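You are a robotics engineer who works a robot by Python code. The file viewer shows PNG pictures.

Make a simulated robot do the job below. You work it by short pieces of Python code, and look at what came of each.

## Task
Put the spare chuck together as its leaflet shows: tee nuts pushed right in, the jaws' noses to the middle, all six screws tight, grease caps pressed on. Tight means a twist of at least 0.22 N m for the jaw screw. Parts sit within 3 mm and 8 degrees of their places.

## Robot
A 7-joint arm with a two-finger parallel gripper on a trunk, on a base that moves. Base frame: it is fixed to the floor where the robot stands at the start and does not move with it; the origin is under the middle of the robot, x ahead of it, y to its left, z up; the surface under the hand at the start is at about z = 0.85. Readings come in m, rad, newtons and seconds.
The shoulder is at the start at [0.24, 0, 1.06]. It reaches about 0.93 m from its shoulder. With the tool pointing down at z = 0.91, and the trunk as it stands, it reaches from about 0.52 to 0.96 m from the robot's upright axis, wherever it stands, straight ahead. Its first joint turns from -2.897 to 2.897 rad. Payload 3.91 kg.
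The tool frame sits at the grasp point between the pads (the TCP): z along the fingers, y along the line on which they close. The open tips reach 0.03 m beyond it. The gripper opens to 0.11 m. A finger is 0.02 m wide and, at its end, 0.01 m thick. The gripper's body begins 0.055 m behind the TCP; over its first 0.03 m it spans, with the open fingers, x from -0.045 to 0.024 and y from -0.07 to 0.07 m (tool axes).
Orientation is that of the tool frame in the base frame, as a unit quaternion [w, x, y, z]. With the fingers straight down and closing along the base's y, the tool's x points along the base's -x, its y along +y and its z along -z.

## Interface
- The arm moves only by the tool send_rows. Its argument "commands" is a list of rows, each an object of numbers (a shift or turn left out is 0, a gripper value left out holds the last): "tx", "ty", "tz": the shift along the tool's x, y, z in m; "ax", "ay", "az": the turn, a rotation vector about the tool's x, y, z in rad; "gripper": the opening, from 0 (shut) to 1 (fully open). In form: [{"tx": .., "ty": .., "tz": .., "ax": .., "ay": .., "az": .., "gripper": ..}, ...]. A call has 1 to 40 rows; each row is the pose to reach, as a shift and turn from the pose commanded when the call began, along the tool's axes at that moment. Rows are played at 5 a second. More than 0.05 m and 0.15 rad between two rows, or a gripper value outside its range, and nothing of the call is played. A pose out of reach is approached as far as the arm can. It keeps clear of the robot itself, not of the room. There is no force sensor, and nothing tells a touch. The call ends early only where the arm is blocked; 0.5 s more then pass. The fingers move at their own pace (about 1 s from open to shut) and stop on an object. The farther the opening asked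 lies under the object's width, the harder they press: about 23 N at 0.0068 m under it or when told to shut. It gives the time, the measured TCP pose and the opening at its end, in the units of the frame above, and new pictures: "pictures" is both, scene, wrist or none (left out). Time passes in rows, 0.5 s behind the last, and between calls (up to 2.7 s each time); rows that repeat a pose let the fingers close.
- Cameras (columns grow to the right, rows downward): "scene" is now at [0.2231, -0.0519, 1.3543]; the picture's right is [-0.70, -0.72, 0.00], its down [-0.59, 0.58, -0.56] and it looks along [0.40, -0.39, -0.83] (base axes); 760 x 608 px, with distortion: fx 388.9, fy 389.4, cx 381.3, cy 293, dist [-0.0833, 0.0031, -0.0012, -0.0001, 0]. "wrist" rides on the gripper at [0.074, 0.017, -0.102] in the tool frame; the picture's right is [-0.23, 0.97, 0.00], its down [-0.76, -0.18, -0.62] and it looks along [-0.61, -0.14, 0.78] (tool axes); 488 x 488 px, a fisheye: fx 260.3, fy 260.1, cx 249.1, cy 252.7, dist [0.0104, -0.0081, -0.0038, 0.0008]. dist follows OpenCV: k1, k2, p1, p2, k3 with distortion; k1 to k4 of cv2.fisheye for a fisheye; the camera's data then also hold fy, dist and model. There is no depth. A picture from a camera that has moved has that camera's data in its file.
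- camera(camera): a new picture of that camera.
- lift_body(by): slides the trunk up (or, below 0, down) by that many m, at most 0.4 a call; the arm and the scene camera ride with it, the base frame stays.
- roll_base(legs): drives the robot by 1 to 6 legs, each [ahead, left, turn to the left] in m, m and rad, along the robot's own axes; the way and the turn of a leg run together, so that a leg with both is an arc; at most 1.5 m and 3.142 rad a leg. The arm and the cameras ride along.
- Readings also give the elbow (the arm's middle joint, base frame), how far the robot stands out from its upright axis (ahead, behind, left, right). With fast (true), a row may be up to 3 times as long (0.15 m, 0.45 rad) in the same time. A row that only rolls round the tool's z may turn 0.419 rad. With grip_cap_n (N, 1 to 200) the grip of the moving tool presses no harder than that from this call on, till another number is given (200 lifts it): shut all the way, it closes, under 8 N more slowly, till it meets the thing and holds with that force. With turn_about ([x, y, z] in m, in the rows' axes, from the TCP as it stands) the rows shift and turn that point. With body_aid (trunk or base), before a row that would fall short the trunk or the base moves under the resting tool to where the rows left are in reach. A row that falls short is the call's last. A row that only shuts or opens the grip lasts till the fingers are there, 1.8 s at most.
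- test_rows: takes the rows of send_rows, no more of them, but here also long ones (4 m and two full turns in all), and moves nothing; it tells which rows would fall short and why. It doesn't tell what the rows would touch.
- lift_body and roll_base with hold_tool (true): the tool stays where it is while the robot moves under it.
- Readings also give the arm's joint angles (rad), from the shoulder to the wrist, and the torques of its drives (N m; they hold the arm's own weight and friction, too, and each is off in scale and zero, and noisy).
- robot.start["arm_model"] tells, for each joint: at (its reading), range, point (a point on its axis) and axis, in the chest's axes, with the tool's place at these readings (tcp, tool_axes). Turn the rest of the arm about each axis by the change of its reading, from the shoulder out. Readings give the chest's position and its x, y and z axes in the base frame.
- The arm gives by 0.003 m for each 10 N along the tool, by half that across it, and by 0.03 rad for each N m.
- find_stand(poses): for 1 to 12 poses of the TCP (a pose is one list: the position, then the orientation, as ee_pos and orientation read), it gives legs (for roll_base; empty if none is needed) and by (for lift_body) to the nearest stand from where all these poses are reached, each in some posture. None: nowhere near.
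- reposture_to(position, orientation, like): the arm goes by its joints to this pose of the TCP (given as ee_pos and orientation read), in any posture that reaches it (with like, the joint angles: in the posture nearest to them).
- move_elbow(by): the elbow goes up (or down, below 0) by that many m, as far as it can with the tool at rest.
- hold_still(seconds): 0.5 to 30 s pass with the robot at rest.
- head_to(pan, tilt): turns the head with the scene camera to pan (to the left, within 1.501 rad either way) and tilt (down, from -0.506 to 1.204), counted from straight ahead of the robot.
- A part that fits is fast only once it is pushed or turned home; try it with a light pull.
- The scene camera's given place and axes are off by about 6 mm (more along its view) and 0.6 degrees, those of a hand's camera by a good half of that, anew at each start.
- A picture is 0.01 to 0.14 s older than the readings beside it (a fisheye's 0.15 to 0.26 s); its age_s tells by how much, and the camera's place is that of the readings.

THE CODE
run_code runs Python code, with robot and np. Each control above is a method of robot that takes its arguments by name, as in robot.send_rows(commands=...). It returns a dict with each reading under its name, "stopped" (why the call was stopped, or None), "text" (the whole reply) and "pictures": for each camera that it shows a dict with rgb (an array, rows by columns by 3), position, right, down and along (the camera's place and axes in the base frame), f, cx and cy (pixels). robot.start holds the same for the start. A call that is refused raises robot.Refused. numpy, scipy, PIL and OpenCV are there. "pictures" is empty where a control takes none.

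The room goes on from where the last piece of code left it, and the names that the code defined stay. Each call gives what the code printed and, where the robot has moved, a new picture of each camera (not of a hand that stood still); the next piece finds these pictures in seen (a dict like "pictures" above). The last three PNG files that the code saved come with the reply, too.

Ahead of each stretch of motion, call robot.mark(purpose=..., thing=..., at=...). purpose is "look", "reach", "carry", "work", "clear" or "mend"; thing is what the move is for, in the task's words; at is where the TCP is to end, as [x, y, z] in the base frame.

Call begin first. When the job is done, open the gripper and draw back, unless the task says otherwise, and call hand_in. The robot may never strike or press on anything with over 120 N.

Request:
begin()

```text
The code runs in /workdir/runs/start0.
time: 0.0
ee_pos: [0.2594, -0.323, 1.2137]
orientation: [0.0, -0.001, 1.0, 0.0]
grip_width: 0.1099
joint angles: [0.365, 2.059, 0.855, 1.873, 0.822, 1.997, 0.55]
joint torques: [0.15, 8.75, -6.17, -3.89, 0.01, 0.11, 0.07]
elbow: [0.519, -0.1338, 1.2502]
trunk travel left (down, up): [-0.575, 0.107]
robot x, y, heading: [-0.0029, 0.0014, -0.001]
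stands out: [0.588, 0.34, 0.34, 0.392]
chest position: [0.1397, 0.0004, 1.0597]
chest axes: [[1.0, 0.0, 0.0], [0.0, 1.0, 0.0], [0.0, 0.0, 1.0]]
head pan, tilt: [-0.773, 0.979]
at 0 s; pictures: scene, wrist
```

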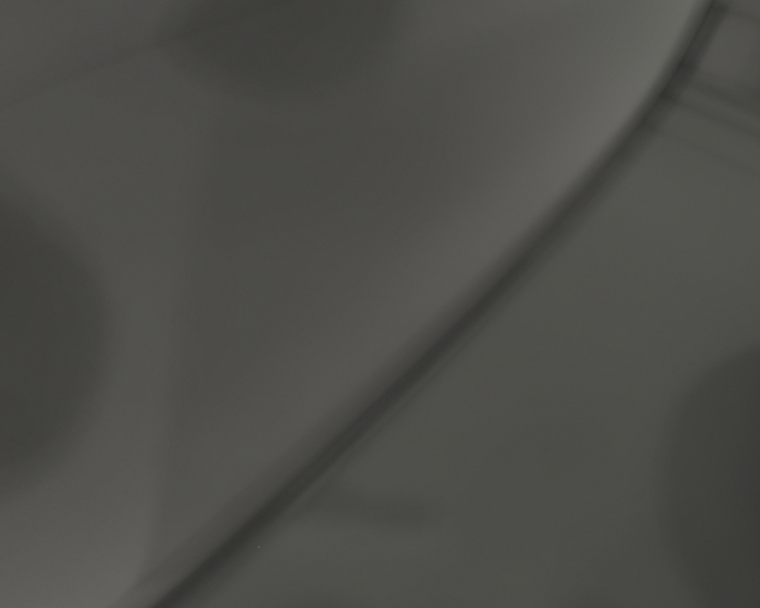

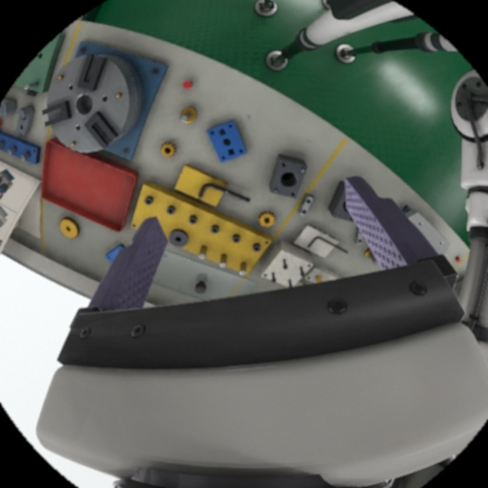

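```python
import json
s=robot.start
for k,v in s.items():
    if k=='pictures':
        for c,p in v.items():
            print(c,{kk:(vv if kk!='rgb' else vv.shape) for kk,vv in p.items()})
    else: print(k,':',v)
print([m for m in dir(robot) if not m.startswith('_')])
from PIL import Image
Image.fromarray(s['pictures']['wrist']['rgb']).resize((1464,1464),Image.LANCZOS).save('w.png')
```

```text
stopped : None
text : time: 0.0
ee_pos: [0.2594, -0.323, 1.2137]
orientation: [0.0, -0.001, 1.0, 0.0]
grip_width: 0.1099
joint angles: [0.365, 2.059, 0.855, 1.873, 0.822, 1.997, 0.55]
joint torques: [0.15, 8.75, -6.17, -3.89, 0.01, 0.11, 0.07]
elbow: [0.519, -0.1338, 1.2502]
trunk travel left (down, up): [-0.575, 0.107]
robot x, y, heading: [-0.0029, 0.0014, -0.001]
stands out: [0.588, 0.34, 0.34, 0.392]
chest position: [0.1397, 0.0004, 1.0597]
chest axes: [[1.0, 0.0, 0.0], [0.0, 1.0, 0.0], [0.0, 0.0, 1.0]]
head pan, tilt: [-0.773, 0.979]
time : 0.0
ee_pos : [0.2594, -0.323, 1.2137]
orientation : [0.0, -0.001, 1.0, 0.0]
grip_width : 0.1099
joint angles : [0.365, 2.059, 0.855, 1.873, 0.822, 1.997, 0.55]
joint torques : [0.15, 8.75, -6.17, -3.89, 0.01, 0.11, 0.07]
elbow : [0.519, -0.1338, 1.2502]
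trunk travel left (down, up) : [-0.575, 0.107]
robot x, y, heading : [-0.0029, 0.0014, -0.001]
stands out : [0.588, 0.34, 0.34, 0.392]
chest position : [0.1397, 0.0004, 1.0597]
chest axes : [[1.0, 0.0, 0.0], [0.0, 1.0, 0.0], [0.0, 0.0, 1.0]]
head pan, tilt : [-0.773, 0.979]
scene {'position': array([ 0.2231, -0.0519,  1.3543]), 'right': array([-0.6988, -0.7153,  0.    ]), 'down': array([-0.594 ,  0.5803, -0.5572]), 'along': array([ 0.3986, -0.3894, -0.8304]), 'f': 388.9, 'cx': 381.3, 'cy': 293.0, 'fy': 389.4, 'dist': array([-0.0833,  0.0031, -0.0012, -0.0001,  0.    ]), 'model': 'radial', 'age_s': 0.123, 'rgb': (608, 760, 3)}
wrist {'position': array([ 0.1864, -0.3046,  1.3158]), 'right': array([0.2281, 0.9737, 0.0014]), 'down': array([ 0.762 , -0.1794,  0.6223]), 'along': array([ 0.6061, -0.1408, -0.7828]), 'f': 260.3, 'cx': 249.1, 'cy': 252.7, 'fy': 260.1, 'dist': array([ 0.0104, -0.0081, -0.0038,  0.0008]), 'model': 'fisheye', 'age_s': 0.239, 'rgb': (488, 488, 3)}
arm_model : {'at': [0.36442, 2.05879, 0.85556, 1.87344, 0.82135, 1.99631, 0.54926], 'range': [[-2.86234, 2.86234], [-1.15192, 2.16421], [-2.56563, 2.56563], [0.03491, 2.56563], [-2.86234, 2.86234], [-2.00713, 2.00713], [-3.00197, 3.00197]], 'point': [[0.1, 0.0, 0.1], [0.1, 0.0, 0.0], [0.1891, -0.034, 0.0506], [0.3775, -0.1343, 0.1892], [0.3099, -0.2059, 0.2587], [0.1197, -0.3222, 0.3599], [0.1197, -0.3222, 0.2899]], 'axis': [[0.0, 0.0, -1.0], [-0.3564, -0.9343, 0.0], [0.8253, -0.3148, 0.4689], [0.097, -0.7389, -0.6668], [-0.777, -0.4749, 0.4132], [0.5215, -0.8533, -0.0002], [-0.0005, -0.0001, -1.0]], 'slides': [False, False, False, False, False, False, False], 'tcp': [0.1196, -0.3222, 0.1549], 'tool_axes': [[-1.0, 0.0007, 0.0005], [0.0007, 1.0, -0.0001], [-0.0005, -0.0001, -1.0]]}
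['Refused', 'start']
at 0 s; pictures: w.png
```

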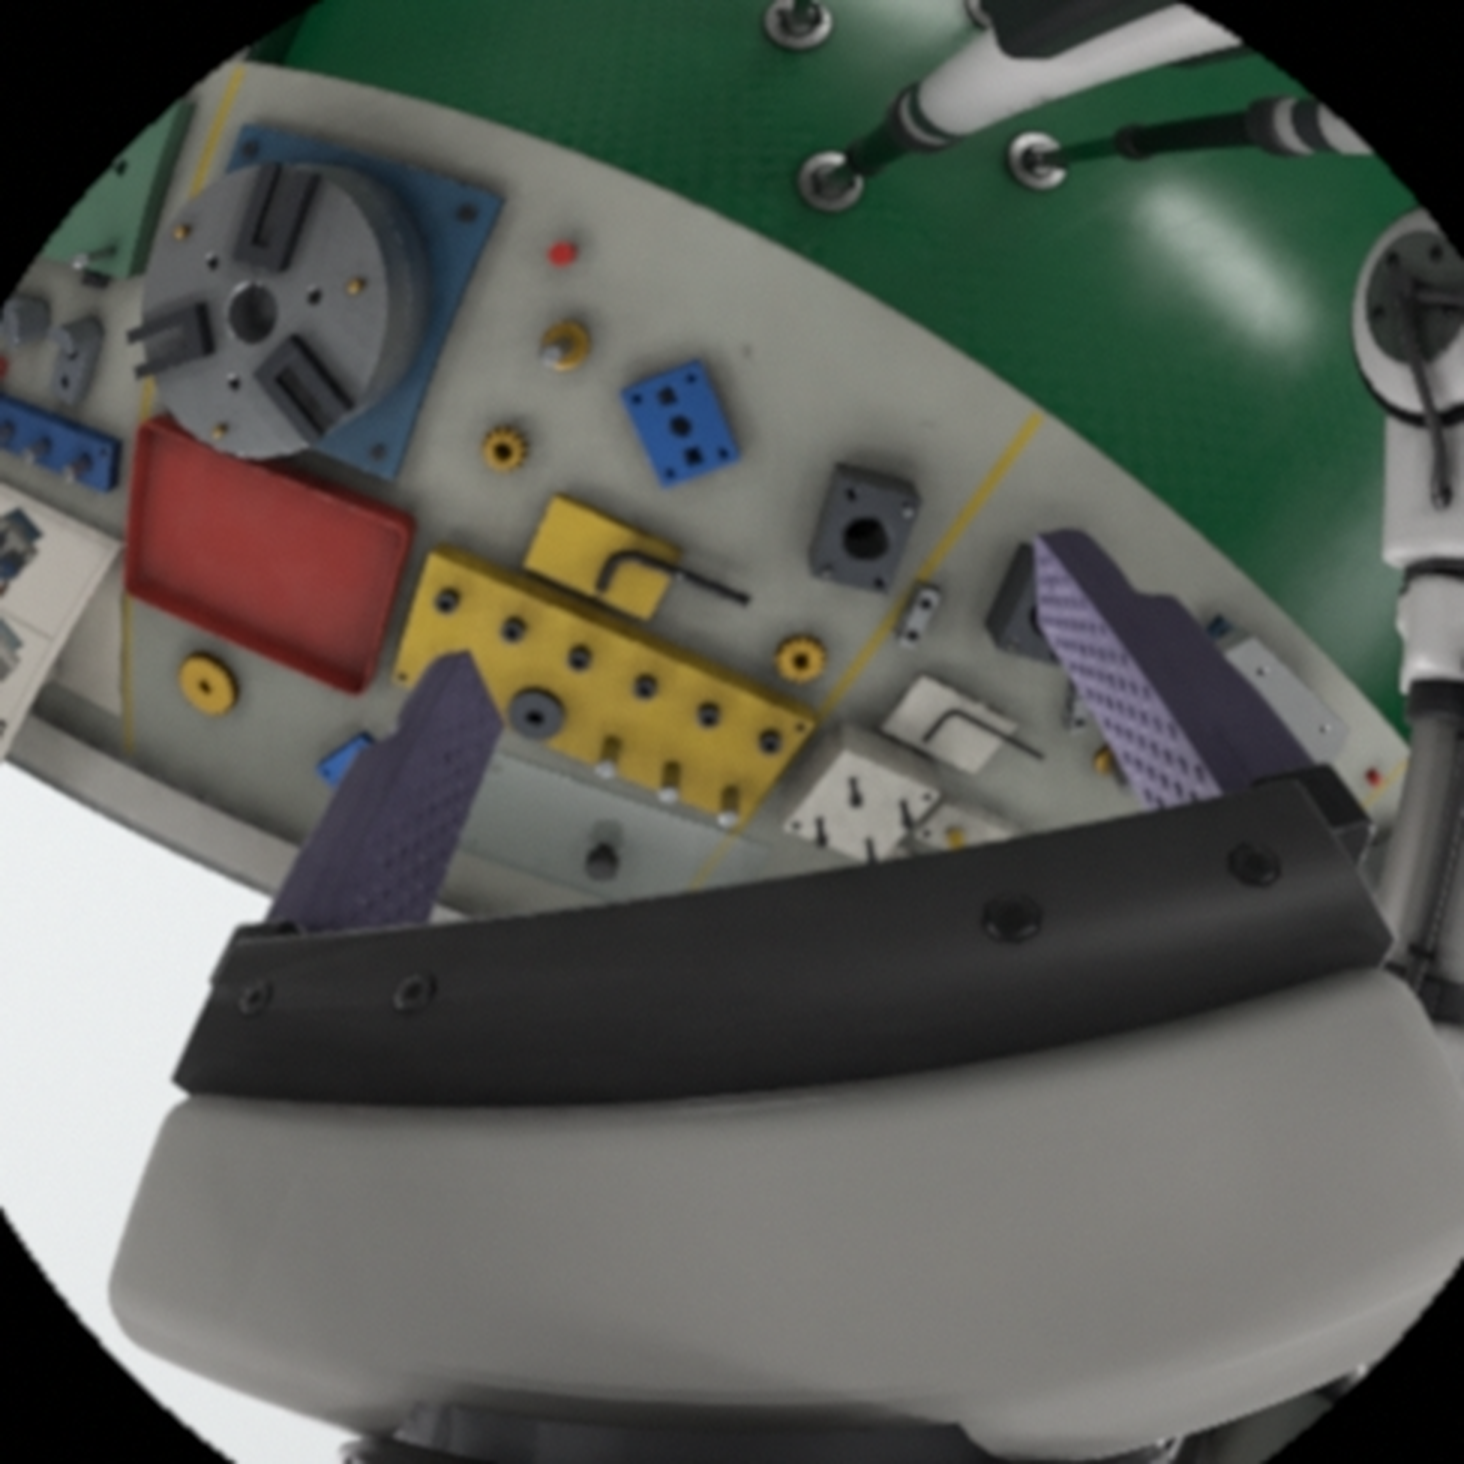

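```python
import cv2
from scipy.spatial.transform import Rotation as Rot
from PIL import Image, ImageDraw
np.set_printoptions(precision=4,suppress=True,linewidth=160)
def camR(p): 
    R=np.array([p['right'],p['down'],p['along']],float)
    u,_,vt=np.linalg.svd(R); return u@vt
def proj(p,X):
    X=np.asarray(X,float); sh=X.shape[:-1]; X=X.reshape(-1,3)
    c=(X-np.asarray(p['position']))@camR(p).T
    d=p['dist']
    if p['model']=='fisheye':
        r=np.hypot(c[:,0],c[:,1])+1e-12; th=np.arctan2(r,c[:,2])
        td=th*(1+d[0]*th**2+d[1]*th**4+d[2]*th**6+d[3]*th**8)
        x=c[:,0]/r*td; y=c[:,1]/r*td
        bad=th>1.5
    else:
        z=np.maximum(c[:,2],1e-6)
        a=c[:,0]/z;b=c[:,1]/z;r2=a*a+b*b
        k=1+d[0]*r2+d[1]*r2**2+d[4]*r2**3
        x=a*k+2*d[2]*a*b+d[3]*(r2+2*a*a); y=b*k+d[2]*(r2+2*b*b)+2*d[3]*a*b
        bad=(c[:,2]<=0)|(r2>3.5)
    uv=np.stack([p['f']*x+p['cx'],p['fy']*y+p['cy']],-1)
    uv[bad]=-1e4
    return uv.reshape(sh+(2,))
def ray(p,uv):
    uv=np.asarray(uv,float); sh=uv.shape[:-1]; uv=uv.reshape(-1,2)
    x=(uv[:,0]-p['cx'])/p['f'];y=(uv[:,1]-p['cy'])/p['fy'];d=p['dist']
    if p['model']=='fisheye':
        td=np.hypot(x,y)+1e-12; th=td.copy()
        for i in range(20):
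            th=td/(1+d[0]*th**2+d[1]*th**4+d[2]*th**6+d[3]*th**8)
        c=np.stack([x/td*np.sin(th),y/td*np.sin(th),np.cos(th)],-1)
    else:
        a=x.copy();b=y.copy()
        for i in range(30):
            r2=a*a+b*b;k=1+d[0]*r2+d[1]*r2**2+d[4]*r2**3
            a,b=(x-2*d[2]*a*b-d[3]*(r2+2*a*a))/k,(y-d[2]*(r2+2*b*b)-2*d[3]*a*b)/k
        c=np.stack([a,b,np.ones_like(a)],-1); c/=np.linalg.norm(c,axis=1)[:,None]
    return (c@camR(p)).reshape(sh+(3,))
def hit(p,uv,z):
    r=ray(p,uv);o=np.asarray(p['position']);t=(z-o[2])/r[...,2]
    return o+r*t[...,None]
def ortho(p,ctr,z,half,res,ang=0.0,grid=0.05,interp=cv2.INTER_CUBIC):
    # picture up = direction ang (base frame), right = ang-90deg
    hx,hy=(half,half) if np.isscalar(half) else half
    W=int(2*hx/res);H=int(2*hy/res)
    up=np.array([np.cos(ang),np.sin(ang),0]);rt=np.array([np.sin(ang),-np.cos(ang),0])
    jj,ii=np.meshgrid(np.arange(W),np.arange(H))
    X=np.array([ctr[0],ctr[1],z])+((jj-W/2)*res)[...,None]*rt+((H/2-ii)*res)[...,None]*up
    uv=proj(p,X).astype(np.float32)
    im=cv2.remap(p['rgb'],uv[...,0],uv[...,1],interp)
    return im
w0=robot.start['pictures']['wrist']
for n,uv in dict(edgeA=(80,22),edgeB=(468,250),edgeC=(345,138),chuck=(84,104),leaf=(10,190),red=(187,84),key=(220,190),back=(40,255)).items():
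    print(n,hit(w0,uv,0.85))
im=ortho(w0,(0.35,-0.5),0.85,(0.9,0.45),0.0012,ang=-0.73)
Image.fromarray(im).save('o.png')
```

```text
edgeA [-0.0443 -0.565   0.85  ]
edgeB [0.6875 0.2533 0.85  ]
edgeC [ 0.3244 -0.1547  0.85  ]
chuck [ 0.1233 -0.6115  0.85  ]
leaf [ 0.1995 -0.9496  0.85  ]
red [ 0.1687 -0.4074  0.85  ]
key [ 0.3814 -0.408   0.85  ]
back [ 0.4137 -0.9927  0.85  ]
at 0 s; pictures: o.png
```

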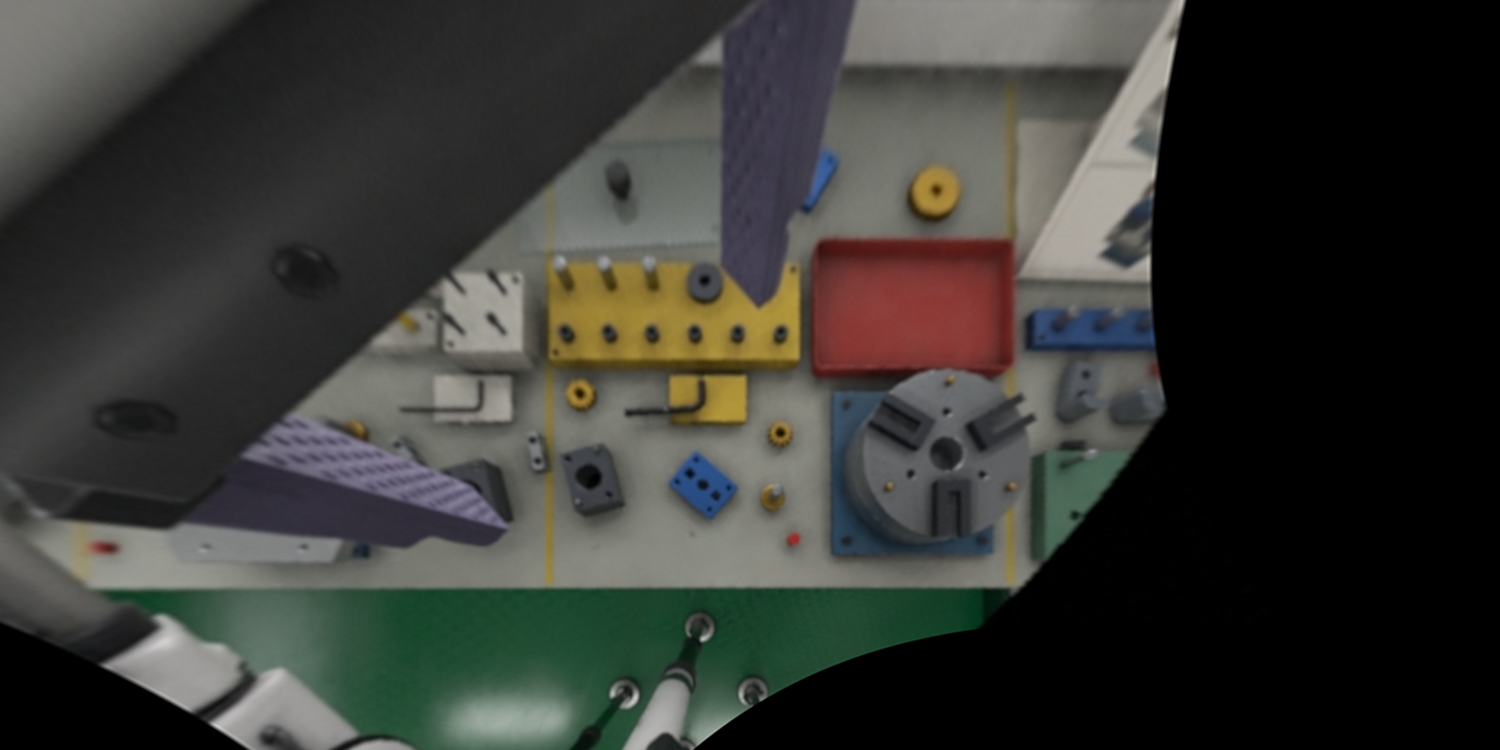

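```python
robot.mark(purpose="look",thing="the chuck, its parts and the leaflet",at=[0.2594,-0.323,1.2137])
r=robot.head_to(pan=-1.5,tilt=0.85)
print(r['text'])
s1=r['pictures']['scene']
```

```text
time: 1.5
ee_pos: [0.2594, -0.323, 1.2137]
orientation: [0.0, -0.001, 1.0, 0.0]
grip_width: 0.1099
joint angles: [0.365, 2.059, 0.855, 1.873, 0.822, 1.997, 0.55]
joint torques: [0.26, 8.86, -6.2, -3.87, 0.01, 0.06, 0.1]
elbow: [0.519, -0.1338, 1.2502]
trunk travel left (down, up): [-0.575, 0.107]
robot x, y, heading: [-0.0029, 0.0014, -0.001]
stands out: [0.588, 0.34, 0.34, 0.392]
chest position: [0.1397, 0.0004, 1.0597]
chest axes: [[1.0, 0.0, 0.0], [0.0, 1.0, 0.0], [0.0, 0.0, 1.0]]
head pan, tilt: [-1.497, 0.85]
at 1 s; pictures: scene, wrist
```

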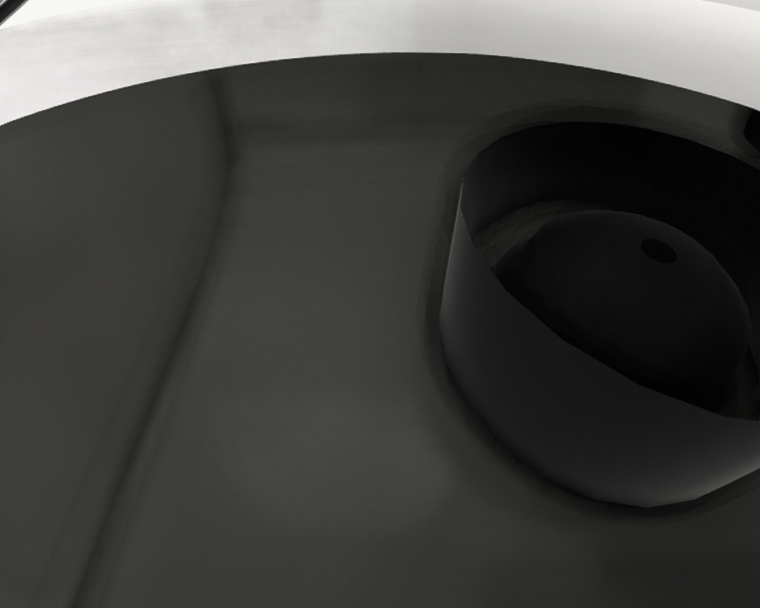

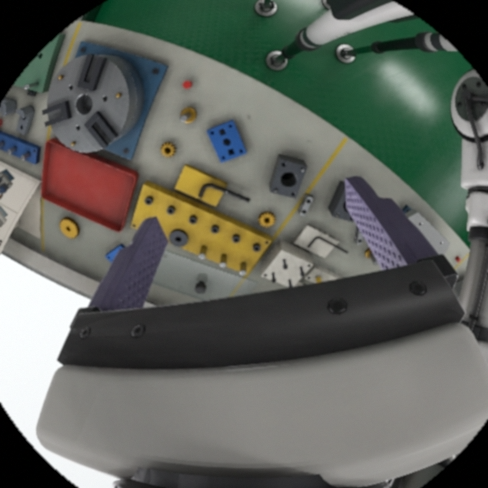

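```python
print({k:v for k,v in s1.items() if k!='rgb'})
AM=robot.start['arm_model']
def fk(q,full=False):
    R=np.eye(3);t=np.zeros(3);pts=[];axs=[]
    for i in range(7):
        a=np.array(AM['axis'][i]);a=a/np.linalg.norm(a);p=np.array(AM['point'][i])
        pts.append(R@p+t);axs.append(R@a)
        Ri=Rot.from_rotvec(a*(q[i]-AM['at'][i])).as_matrix()
        t=R@(p-Ri@p)+t;R=R@Ri
    P=R@np.array(AM['tcp'])+t; A=R@np.array(AM['tool_axes']).T
    return (P,A,np.array(pts),np.array(axs)) if full else (P,A)
P,A,pts,axs=fk(AM['at'],True);print(pts+[0.1397,0,1.0597])
P,A,pts,axs=fk(np.zeros(7),True);print(P,A,pts,axs,sep='\n')
```

```text
{'position': array([ 0.176 , -0.0819,  1.3645]), 'right': array([-0.9973, -0.0733,  0.    ]), 'down': array([-0.055 ,  0.749 , -0.6603]), 'along': array([ 0.0484, -0.6585, -0.751 ]), 'f': 388.9, 'cx': 381.3, 'cy': 293.0, 'fy': 389.4, 'dist': array([-0.0833,  0.0031, -0.0012, -0.0001,  0.    ]), 'model': 'radial', 'age_s': 0.134}
[[ 0.2397  0.      1.1597]
 [ 0.2397  0.      1.0597]
 [ 0.3288 -0.034   1.1103]
 [ 0.5172 -0.1343  1.2489]
 [ 0.4496 -0.2059  1.3184]
 [ 0.2594 -0.3222  1.4196]
 [ 0.2594 -0.3222  1.3496]]
[ 0.0999 -0.     -0.9251]
[[-1.      0.0001 -0.    ]
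 [ 0.0001  1.     -0.0001]
 [ 0.     -0.0001 -1.    ]]
[[ 0.1     0.      0.1   ]
 [ 0.1     0.      0.    ]
 [ 0.1    -0.     -0.108 ]
 [ 0.1352  0.     -0.36  ]
 [ 0.0999  0.     -0.4752]
 [ 0.0999 -0.     -0.7201]
 [ 0.0999 -0.     -0.7901]]
[[ 0.      0.     -1.    ]
 [-0.     -1.      0.    ]
 [ 0.      0.     -1.    ]
 [ 0.     -1.     -0.    ]
 [-0.      0.     -1.    ]
 [-0.0001 -1.      0.0001]
 [-0.     -0.0001 -1.    ]]
at 1 s; pictures: none, as the robot has not moved
```

```python
r=robot.head_to(pan=-1.1,tilt=0.25)
s2=r['pictures']['scene'];print({k:v for k,v in s2.items() if k!='rgb'})
```

```text
{'position': array([ 0.2149, -0.0884,  1.4206]), 'right': array([-0.8918, -0.4525,  0.    ]), 'down': array([-0.1117,  0.2202, -0.969 ]), 'along': array([ 0.4385, -0.8642, -0.2469]), 'f': 388.9, 'cx': 381.3, 'cy': 293.0, 'fy': 389.4, 'dist': array([-0.0833,  0.0031, -0.0012, -0.0001,  0.    ]), 'model': 'radial', 'age_s': 0.131}
at 3 s; pictures: scene, wrist
```

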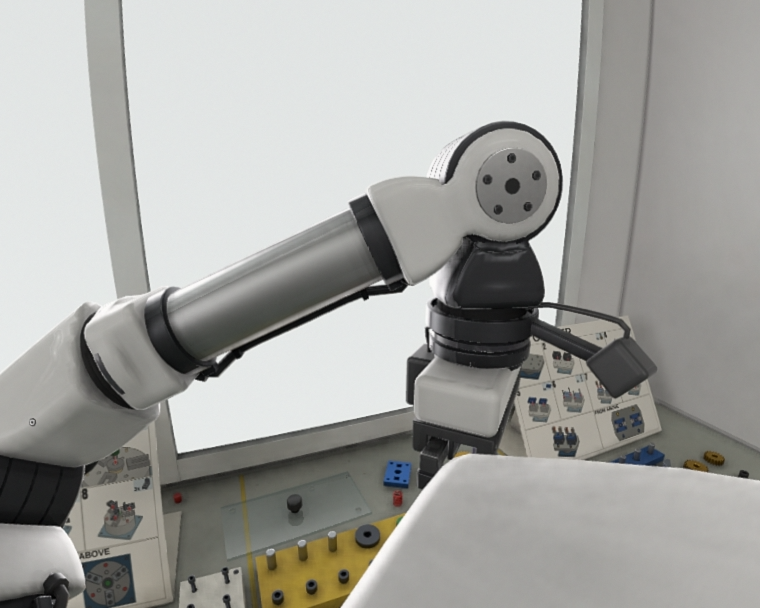

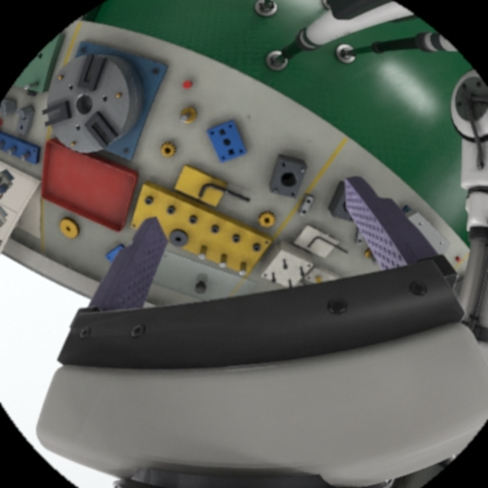

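```python
print(hit(s2,(120,606),0.85),hit(s2,(172,603),0.85),hit(s2,(178,498),0.86),hit(s2,(398,499),0.86),hit(s2,(660,432),0.85),hit(s2,(530,460),0.85))
Image.fromarray(s2['rgb'][380:608,0:440]).resize((1760,912),Image.LANCZOS).save('a.png')
r=robot.head_to(pan=-0.2,tilt=0.5)
s3=r['pictures']['scene'];print({k:v for k,v in s3.items() if k!='rgb'})
```

```text
[ 0.7276 -0.2515  0.85  ] [ 0.6665 -0.2979  0.85  ] [ 0.8343 -0.4401  0.86  ] [ 0.4602 -0.6425  0.86  ] [-0.0482 -1.1312  0.85  ] [ 0.2465 -0.8864  0.85  ]
{'position': array([ 0.2642, -0.0192,  1.3959]), 'right': array([-0.1991, -0.98  ,  0.    ]), 'down': array([-0.4705,  0.0956, -0.8772]), 'along': array([ 0.8596, -0.1747, -0.4801]), 'f': 388.9, 'cx': 381.3, 'cy': 293.0, 'fy': 389.4, 'dist': array([-0.0833,  0.0031, -0.0012, -0.0001,  0.    ]), 'model': 'radial', 'age_s': 0.129}
at 4 s; pictures: scene, wrist, a.png
```

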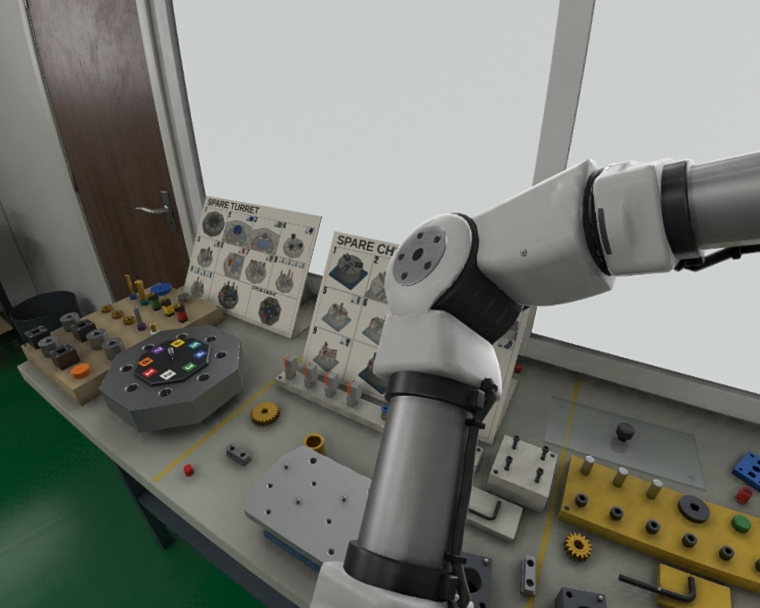

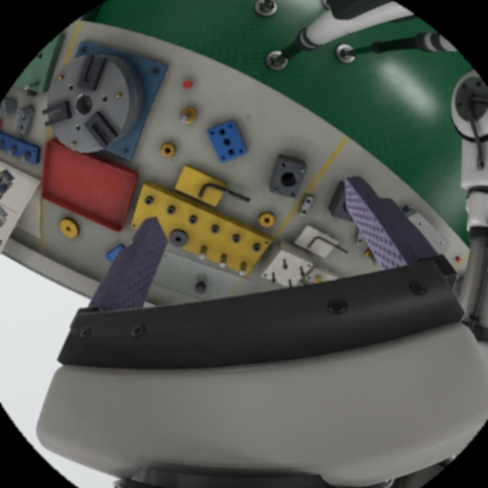

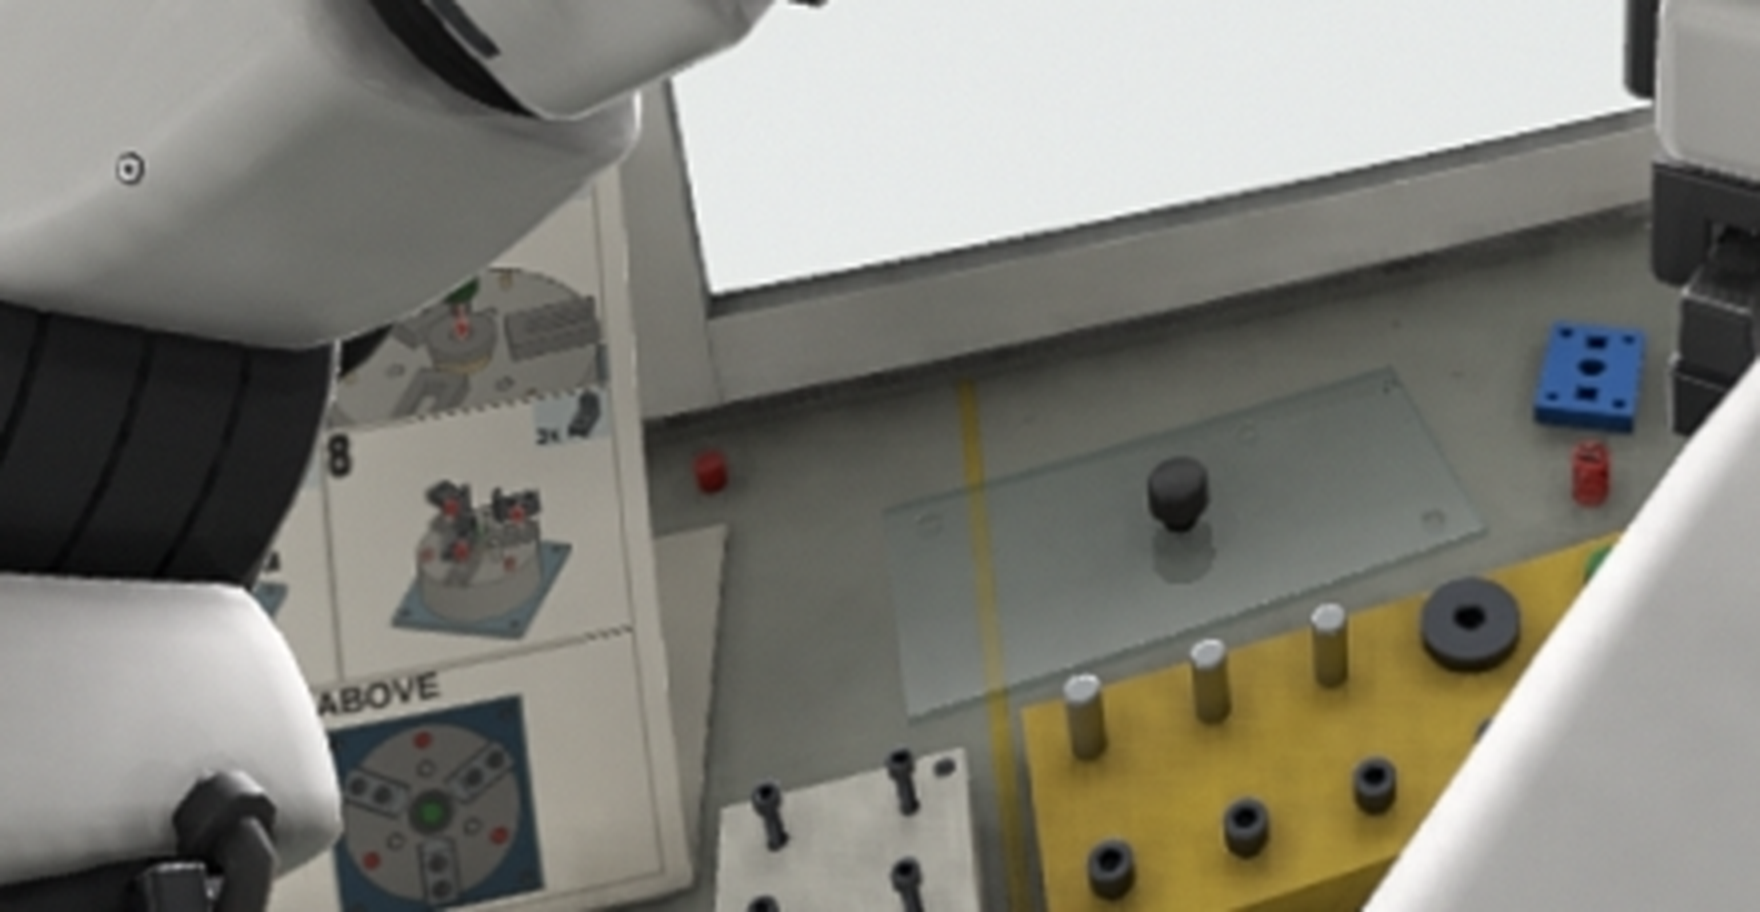

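```python
def crop(p,x0,y0,x1,y1,sc,name='c.png',ticks=20,gam=1.0):
    rgb=p['rgb'] if isinstance(p,dict) else p
    x0,y0,x1,y1=[int(round(v)) for v in (x0,y0,x1,y1)]
    W,H=int((x1-x0)*sc),int((y1-y0)*sc)
    M=np.array([[1/sc,0,x0],[0,1/sc,y0]],float)   # out pixel (0,0) = source pixel centre (x0,y0)
    a=cv2.warpAffine(rgb,M,(W,H),flags=cv2.INTER_CUBIC|cv2.WARP_INVERSE_MAP)
    if gam!=1.0: a=(255*(a/255.)**gam).astype(np.uint8)
    im=Image.fromarray(a);d=ImageDraw.Draw(im)
    if ticks:
        for x in range((x0//ticks+1)*ticks,x1,ticks):
            d.line([((x-x0)*sc,0),((x-x0)*sc,8)],fill=(255,255,0));d.text(((x-x0)*sc+2,8),str(x),fill=(255,255,0))
        for y in range((y0//ticks+1)*ticks,y1,ticks):
            d.line([(0,(y-y0)*sc),(8,(y-y0)*sc)],fill=(255,255,0));d.text((10,(y-y0)*sc-5),str(y),fill=(255,255,0))
    if name: im.save(name)
    return im
crop(s3,160,210,560,608,3.5,'a.png')
ANG=-0.73
NV=np.array([np.cos(ANG),np.sin(ANG),0]);UV=np.array([np.sin(ANG),-np.cos(ANG),0])
def b2u(X): X=np.asarray(X,float); return np.stack([X@UV,X@NV,X[...,2]],-1)
def u2b(U): U=np.asarray(U,float); return U[...,0:1]*UV+U[...,1:2]*NV+U[...,2:3]*np.array([0,0,1.])
for n,uv in dict(lbr=(490,443),lbl=(297,372),nut=(238,455),cap=(188,470),nut2=(529,575),edge=(20,372),edge2=(250,592),cap2=(519,369)).items():
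    X=hit(s3,uv,0.855);print(n,X,b2u(X))
```

```text
lbr [ 0.669  -0.2923  0.855 ] [-0.2283  0.6934  0.855 ]
lbl [0.9259 0.0292 0.855 ] [-0.6392  0.6705  0.855 ]
nut [0.7278 0.131  0.855 ] [-0.583  0.455  0.855]
cap [0.7103 0.2093 0.855 ] [-0.6297  0.3897  0.855 ]
nut2 [ 0.4575 -0.2516  0.855 ] [-0.1176  0.5087  0.855 ]
edge [1.0296 0.6557 0.855 ] [-1.1752  0.33    0.855 ]
edge2 [0.5087 0.0971 0.855 ] [-0.4116  0.3143  0.855 ]
cap2 [ 0.8388 -0.4392  0.855 ] [-0.2321  0.918   0.855 ]
at 4 s; pictures: a.png
```

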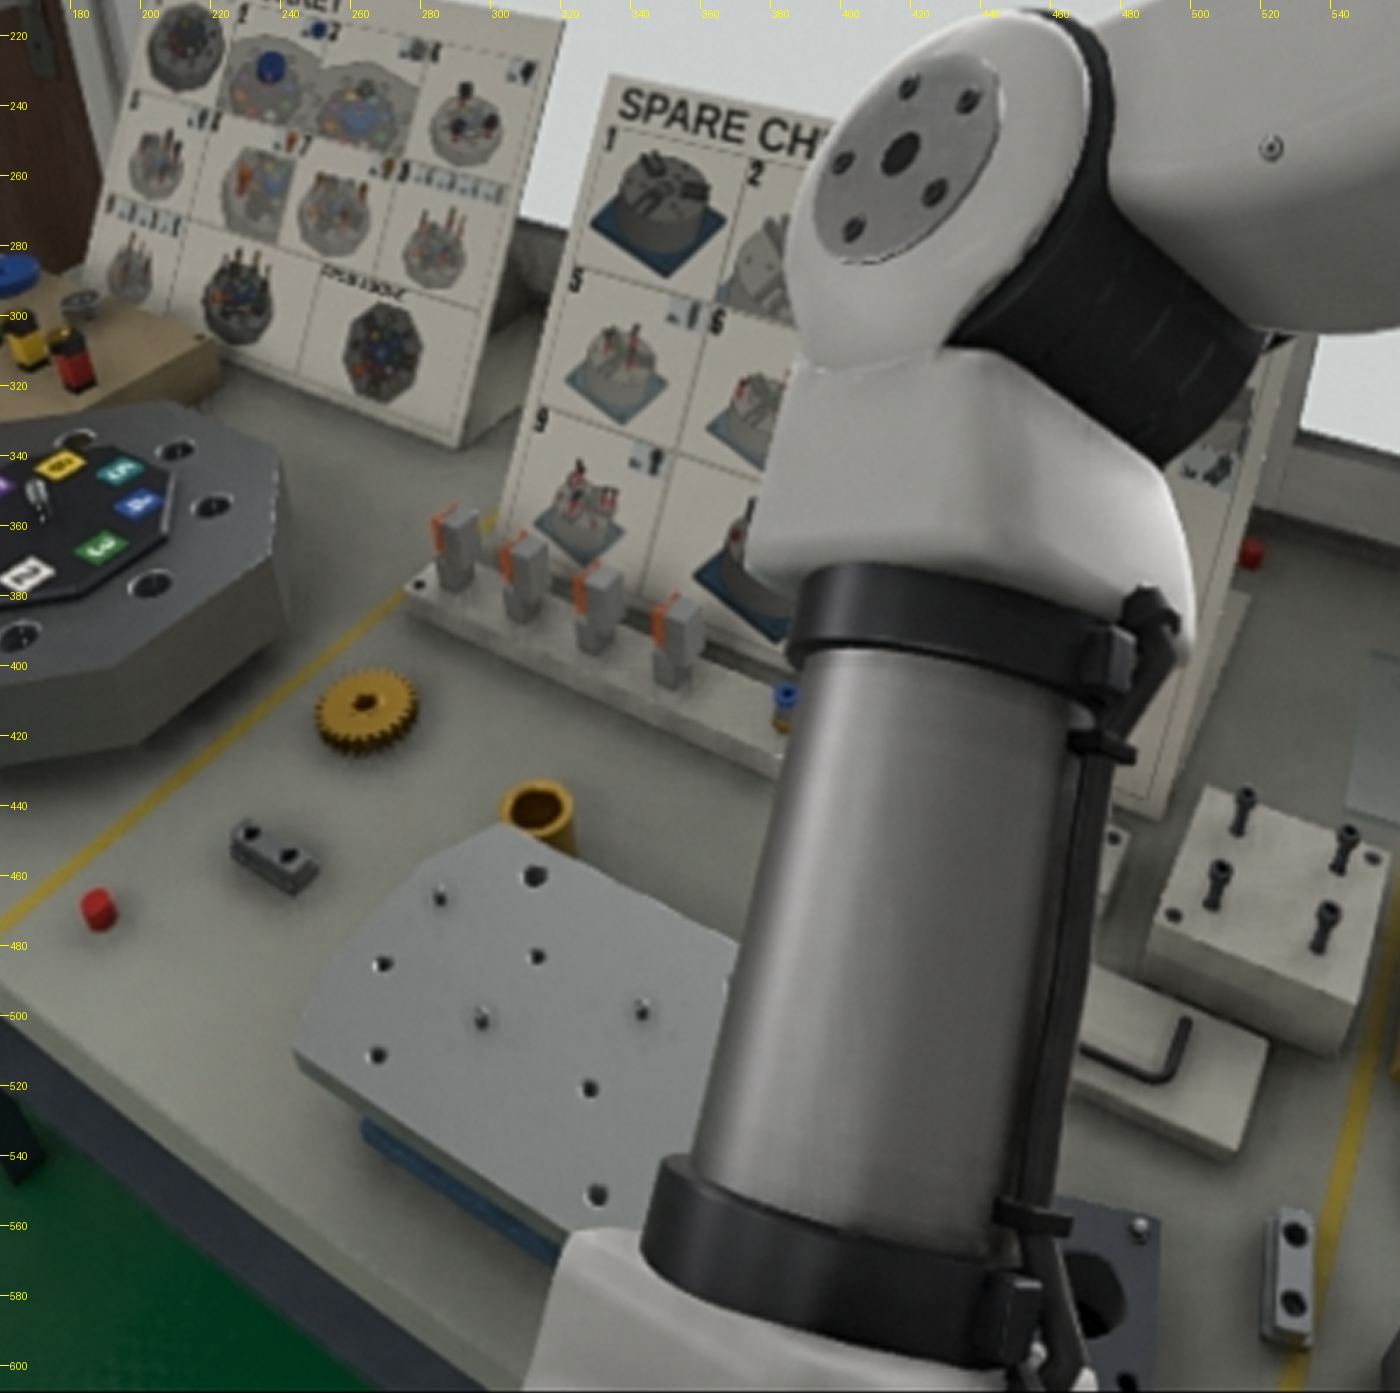

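```python
o=b2u(s3['position']);d=b2u(ray(s3,(335,232)));t=(-0.635-o[0])/d[0];print('top-left',o+t*d)
from scipy.spatial.transform import Slerp
def q2R(q): return Rot.from_quat([q[1],q[2],q[3],q[0]]).as_matrix()
def R2q(R): 
    q=Rot.from_matrix(R).as_quat(); return [float(q[3]),float(q[0]),float(q[1]),float(q[2])]
def rv(v): return Rot.from_rotvec(v).as_matrix()
def logR(R): return Rot.from_matrix(R).as_rotvec()
def Rdown(yaw,tilt=0.0,roll=0.0):
    # yaw: heading (base frame) toward which the wrist camera looks (= -tool x). tilt>0 swings the fingers toward that heading
    return rv([0,0,yaw])@rv([0,-tilt,0])@rv([roll,0,0])@np.diag([-1.,1,-1])
class S: pass
st=S(); st.p=np.array(robot.start['ee_pos'],float); st.R=q2R(robot.start['orientation']); st.g=1.0
st.last=robot.start; PICS=[]
def note(r,tag=''):
    st.last=r; st.mp=np.array(r['ee_pos'],float); st.mR=q2R(r['orientation']); st.q=np.array(r['joint angles']); st.w=r['grip_width']
    for c,p in r.get('pictures',{}).items():
        p=dict(p);p['cam']=c;p['tp']=st.mp.copy();p['tR']=st.mR.copy();p['w']=st.w;p['tag']=tag;p['q']=st.q.copy();p['base']=np.array(r['robot x, y, heading']);p['id']=len(PICS);p['t']=r['time']
        PICS.append(p); setattr(st,c,p)
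note(robot.start,'start')
def status():
    r=st.last
    print('t',r['time'],'stopped',r['stopped'],'| uvz',b2u(st.mp),'err mm',np.round((st.mp-st.p)*1e3,1),'rot mrad',np.round(logR(st.mR@st.R.T)*1e3,1),'w',st.w,'\n q',st.q,'base',r['robot x, y, heading'],'chest z',r['chest position'][2],'elbow',b2u(r['elbow']))
def mkrows(poses):
    rows=[]
    for p,R,g in poses:
        t=st.R.T@(np.asarray(p)-st.p);a=logR(st.R.T@R)
        row=dict(tx=float(t[0]),ty=float(t[1]),tz=float(t[2]),ax=float(a[0]),ay=float(a[1]),az=float(a[2]))
        if g is not None: row['gripper']=float(np.clip(g,0,1))
        rows.append(row)
    return rows
def plan(wps,v=0.045,w=0.135,blend=0.03,acc=0.014,vend=None):
    # wps: list of (p,R,g[,vmax]); smooth path with rounded corners, one pose per row
    P=[st.p];Rs=[st.R];G=[st.g];V=[v]
    for x in wps:
        P.append(np.asarray(x[0],float));Rs.append(Rs[-1] if x[1] is None else x[1]);G.append(G[-1] if x[2] is None else x[2]);V.append(x[3] if len(x)>3 else v)
    k=0.045/w
    L=[max(np.linalg.norm(P[i+1]-P[i]),k*np.linalg.norm(logR(Rs[i].T@Rs[i+1])),1e-5) for i in range(len(P)-1)]
    Sx=np.r_[0,np.cumsum(L)];P=np.array(P)
    def lin(s): return np.array([np.interp(s,Sx,P[:,j]) for j in range(3)])
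    def pos(s):
        for i in range(1,len(P)-1):
            b=min(blend,L[i-1]/2,L[i]/2)
            if abs(s-Sx[i])<b:
                t=(s-Sx[i]+b)/(2*b);return (1-t)**2*lin(Sx[i]-b)+2*t*(1-t)*P[i]+t*t*lin(Sx[i]+b)
        return lin(s)
    sl=Slerp(Sx,Rot.from_matrix(np.array(Rs)))
    n=2000;ss=np.linspace(0,Sx[-1],n);ds=ss[1]
    vm=np.array([V[min(np.searchsorted(Sx,s,side='right'),len(V)-1)] for s in ss],float)
    v0=min(acc/2,vm[0]);vm[0]=v0;vm[-1]=min(acc/2,vm[-1])
    for i in range(1,n): vm[i]=min(vm[i],np.sqrt(vm[i-1]**2+2*acc*ds))
    for i in range(n-2,-1,-1): vm[i]=min(vm[i],np.sqrt(vm[i+1]**2+2*acc*ds))
    T=np.r_[0,np.cumsum(ds/((vm[1:]+vm[:-1])/2))];N=max(1,int(np.ceil(T[-1])))
    out=[]
    for s in np.interp(np.linspace(0,T[-1],N+1)[1:],T,ss):
        s=min(s,Sx[-1]);out.append((pos(s),sl(s).as_matrix(),float(np.interp(s,Sx,G))))
    return out
def play(poses,pictures='wrist',tag='',**kw):
    i=0
    while i<len(poses):
        n=min(40,len(poses)-i)
        while n>1 and max(np.linalg.norm(logR(st.R.T@poses[j][1])) for j in range(i,i+n))>3.0: n-=1
        ch=poses[i:i+n];i+=n
        k=dict(kw)
        if i>=len(poses) and pictures: k['pictures']=pictures
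        r=robot.send_rows(commands=mkrows(ch),**k)
        st.p=np.array(ch[-1][0],float);st.R=ch[-1][1].copy()
        if ch[-1][2] is not None: st.g=ch[-1][2]
        note(r,tag)
        if r['stopped']:
            print('STOPPED:',r['stopped']);print(r['text']);return r
    return r
def test(poses):
    idx=np.unique(np.linspace(0,len(poses)-1,min(len(poses),40)).round().astype(int))
    r=robot.test_rows(commands=mkrows([poses[i] for i in idx]));return r['text'] if isinstance(r,dict) else r
tgt=u2b([-0.43,0.645,1.09]);Rt=Rdown(ANG,np.radians(45))
pp=plan([(u2b([-0.15,0.52,1.19]),Rdown(-0.35,np.radians(20)),None),(u2b([-0.38,0.57,1.13]),Rt,None),(tgt,Rt,None)],blend=0.1)
print(len(pp),test(pp))
```

```text
top-left [-0.635   0.8266  1.1187]
16 every row is in reach
at 4 s; pictures: scene, wrist
```

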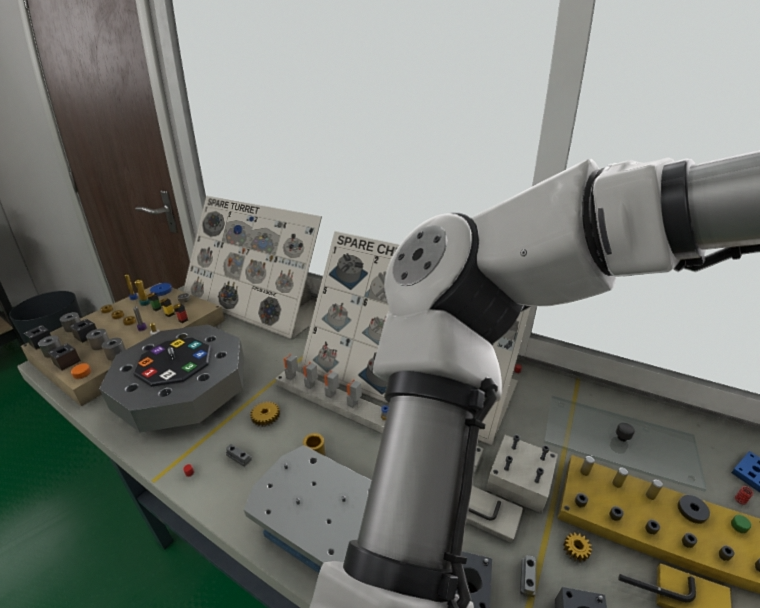

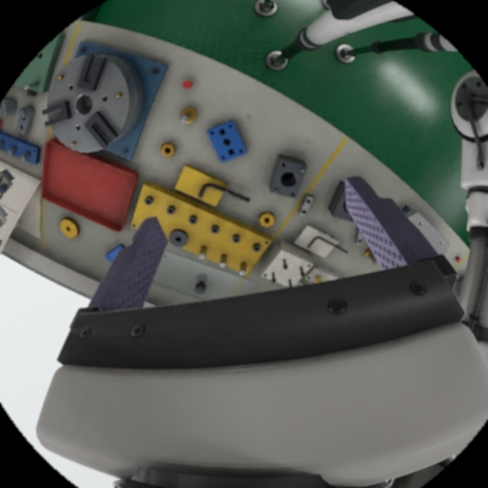

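```python
w0=PICS[1] if PICS[1]['cam']=='wrist' else PICS[0]
CT=w0['tR'].T@(w0['position']-w0['tp']); CR=camR(w0)@w0['tR']   # rows: right, down, along in tool axes
print(CT,CR)
def vcam(p,R):
    c={k:w0[k] for k in ('f','fy','cx','cy','dist','model')}
    c['position']=p+R@CT; M=CR@R.T; c['right'],c['down'],c['along']=M; return c
def leafpt(a,b): return u2b(np.array([-0.637+0.409*a,0.68+0.147*b,0.855+0.265*b]))
ims=[]
for tg,Rt in [([-0.45,0.68,1.085],Rdown(ANG,np.radians(47),0)),([-0.45,0.68,1.10],Rdown(ANG,np.radians(52),0)@rv([0,0,-0.1])),([-0.45,0.66,1.11],Rdown(ANG,np.radians(50),0))]:
    c=vcam(u2b(tg),Rt);im=w0['rgb'].copy()
    for a in np.linspace(0,1,5):
        cv2.polylines(im,[proj(c,np.array([leafpt(a,b) for b in np.linspace(0,1,20)])).astype(np.int32)],False,(255,0,0))
    for b in [0,0.3,0.6,0.9,1]:
        cv2.polylines(im,[proj(c,np.array([leafpt(a,b) for a in np.linspace(0,1,20)])).astype(np.int32)],False,(255,0,0))
    ims.append(im)
Image.fromarray(np.hstack(ims)).save('a.png')
```

```text
[ 0.073   0.0185 -0.1021] [[-0.23    0.9732 -0.0014]
 [-0.7616 -0.1809 -0.6223]
 [-0.6058 -0.142   0.7828]]
at 4 s; pictures: a.png
```

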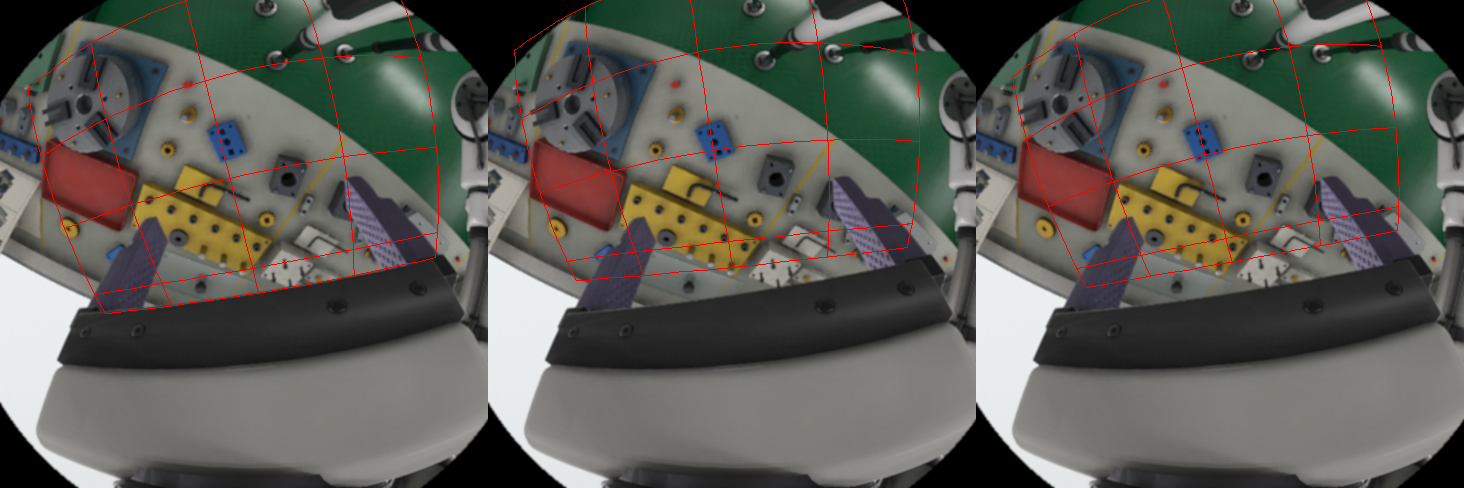

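```python
tgt=u2b([-0.45,0.665,1.10]);Rt=Rdown(ANG,np.radians(48))
pp=plan([(u2b([-0.15,0.52,1.19]),Rdown(-0.35,np.radians(20)),None),(tgt,Rt,None)],blend=0.15)
print(len(pp),test(pp))
robot.mark(purpose="look",thing="the spare chuck's leaflet",at=list(map(float,tgt)))
r=play(pp,pictures='both',tag='leaf');status()
def rect(p,o,ex,ey,W,H,interp=cv2.INTER_CUBIC):
    jj,ii=np.meshgrid(np.arange(W)/W,np.arange(H)/H)
    X=o+jj[...,None]*ex+ii[...,None]*ey
    uv=proj(p,X).astype(np.float32);return cv2.remap(p['rgb'],uv[...,0],uv[...,1],interp)
im=rect(st.wrist,leafpt(-0.05,1.05),leafpt(1.05,1.05)-leafpt(-0.05,1.05),leafpt(-0.05,-0.05)-leafpt(-0.05,1.05),1600,1200)
Image.fromarray(im).save('a.png')
```

```text
16 every row is in reach
t 8.2 stopped None | uvz [-0.4493  0.6658  1.1009] err mm [ 0.2 -1.1  0.9] rot mrad [-2.3 -1.5 -0.4] w 0.1099 
 q [-0.829  1.489  1.025  1.895  1.728  1.312  2.843] base [-0.0029, 0.0014, -0.001] chest z 1.0592 elbow [-0.5196  0.2166  1.0464]
at 8 s; pictures: scene, wrist, a.png
```

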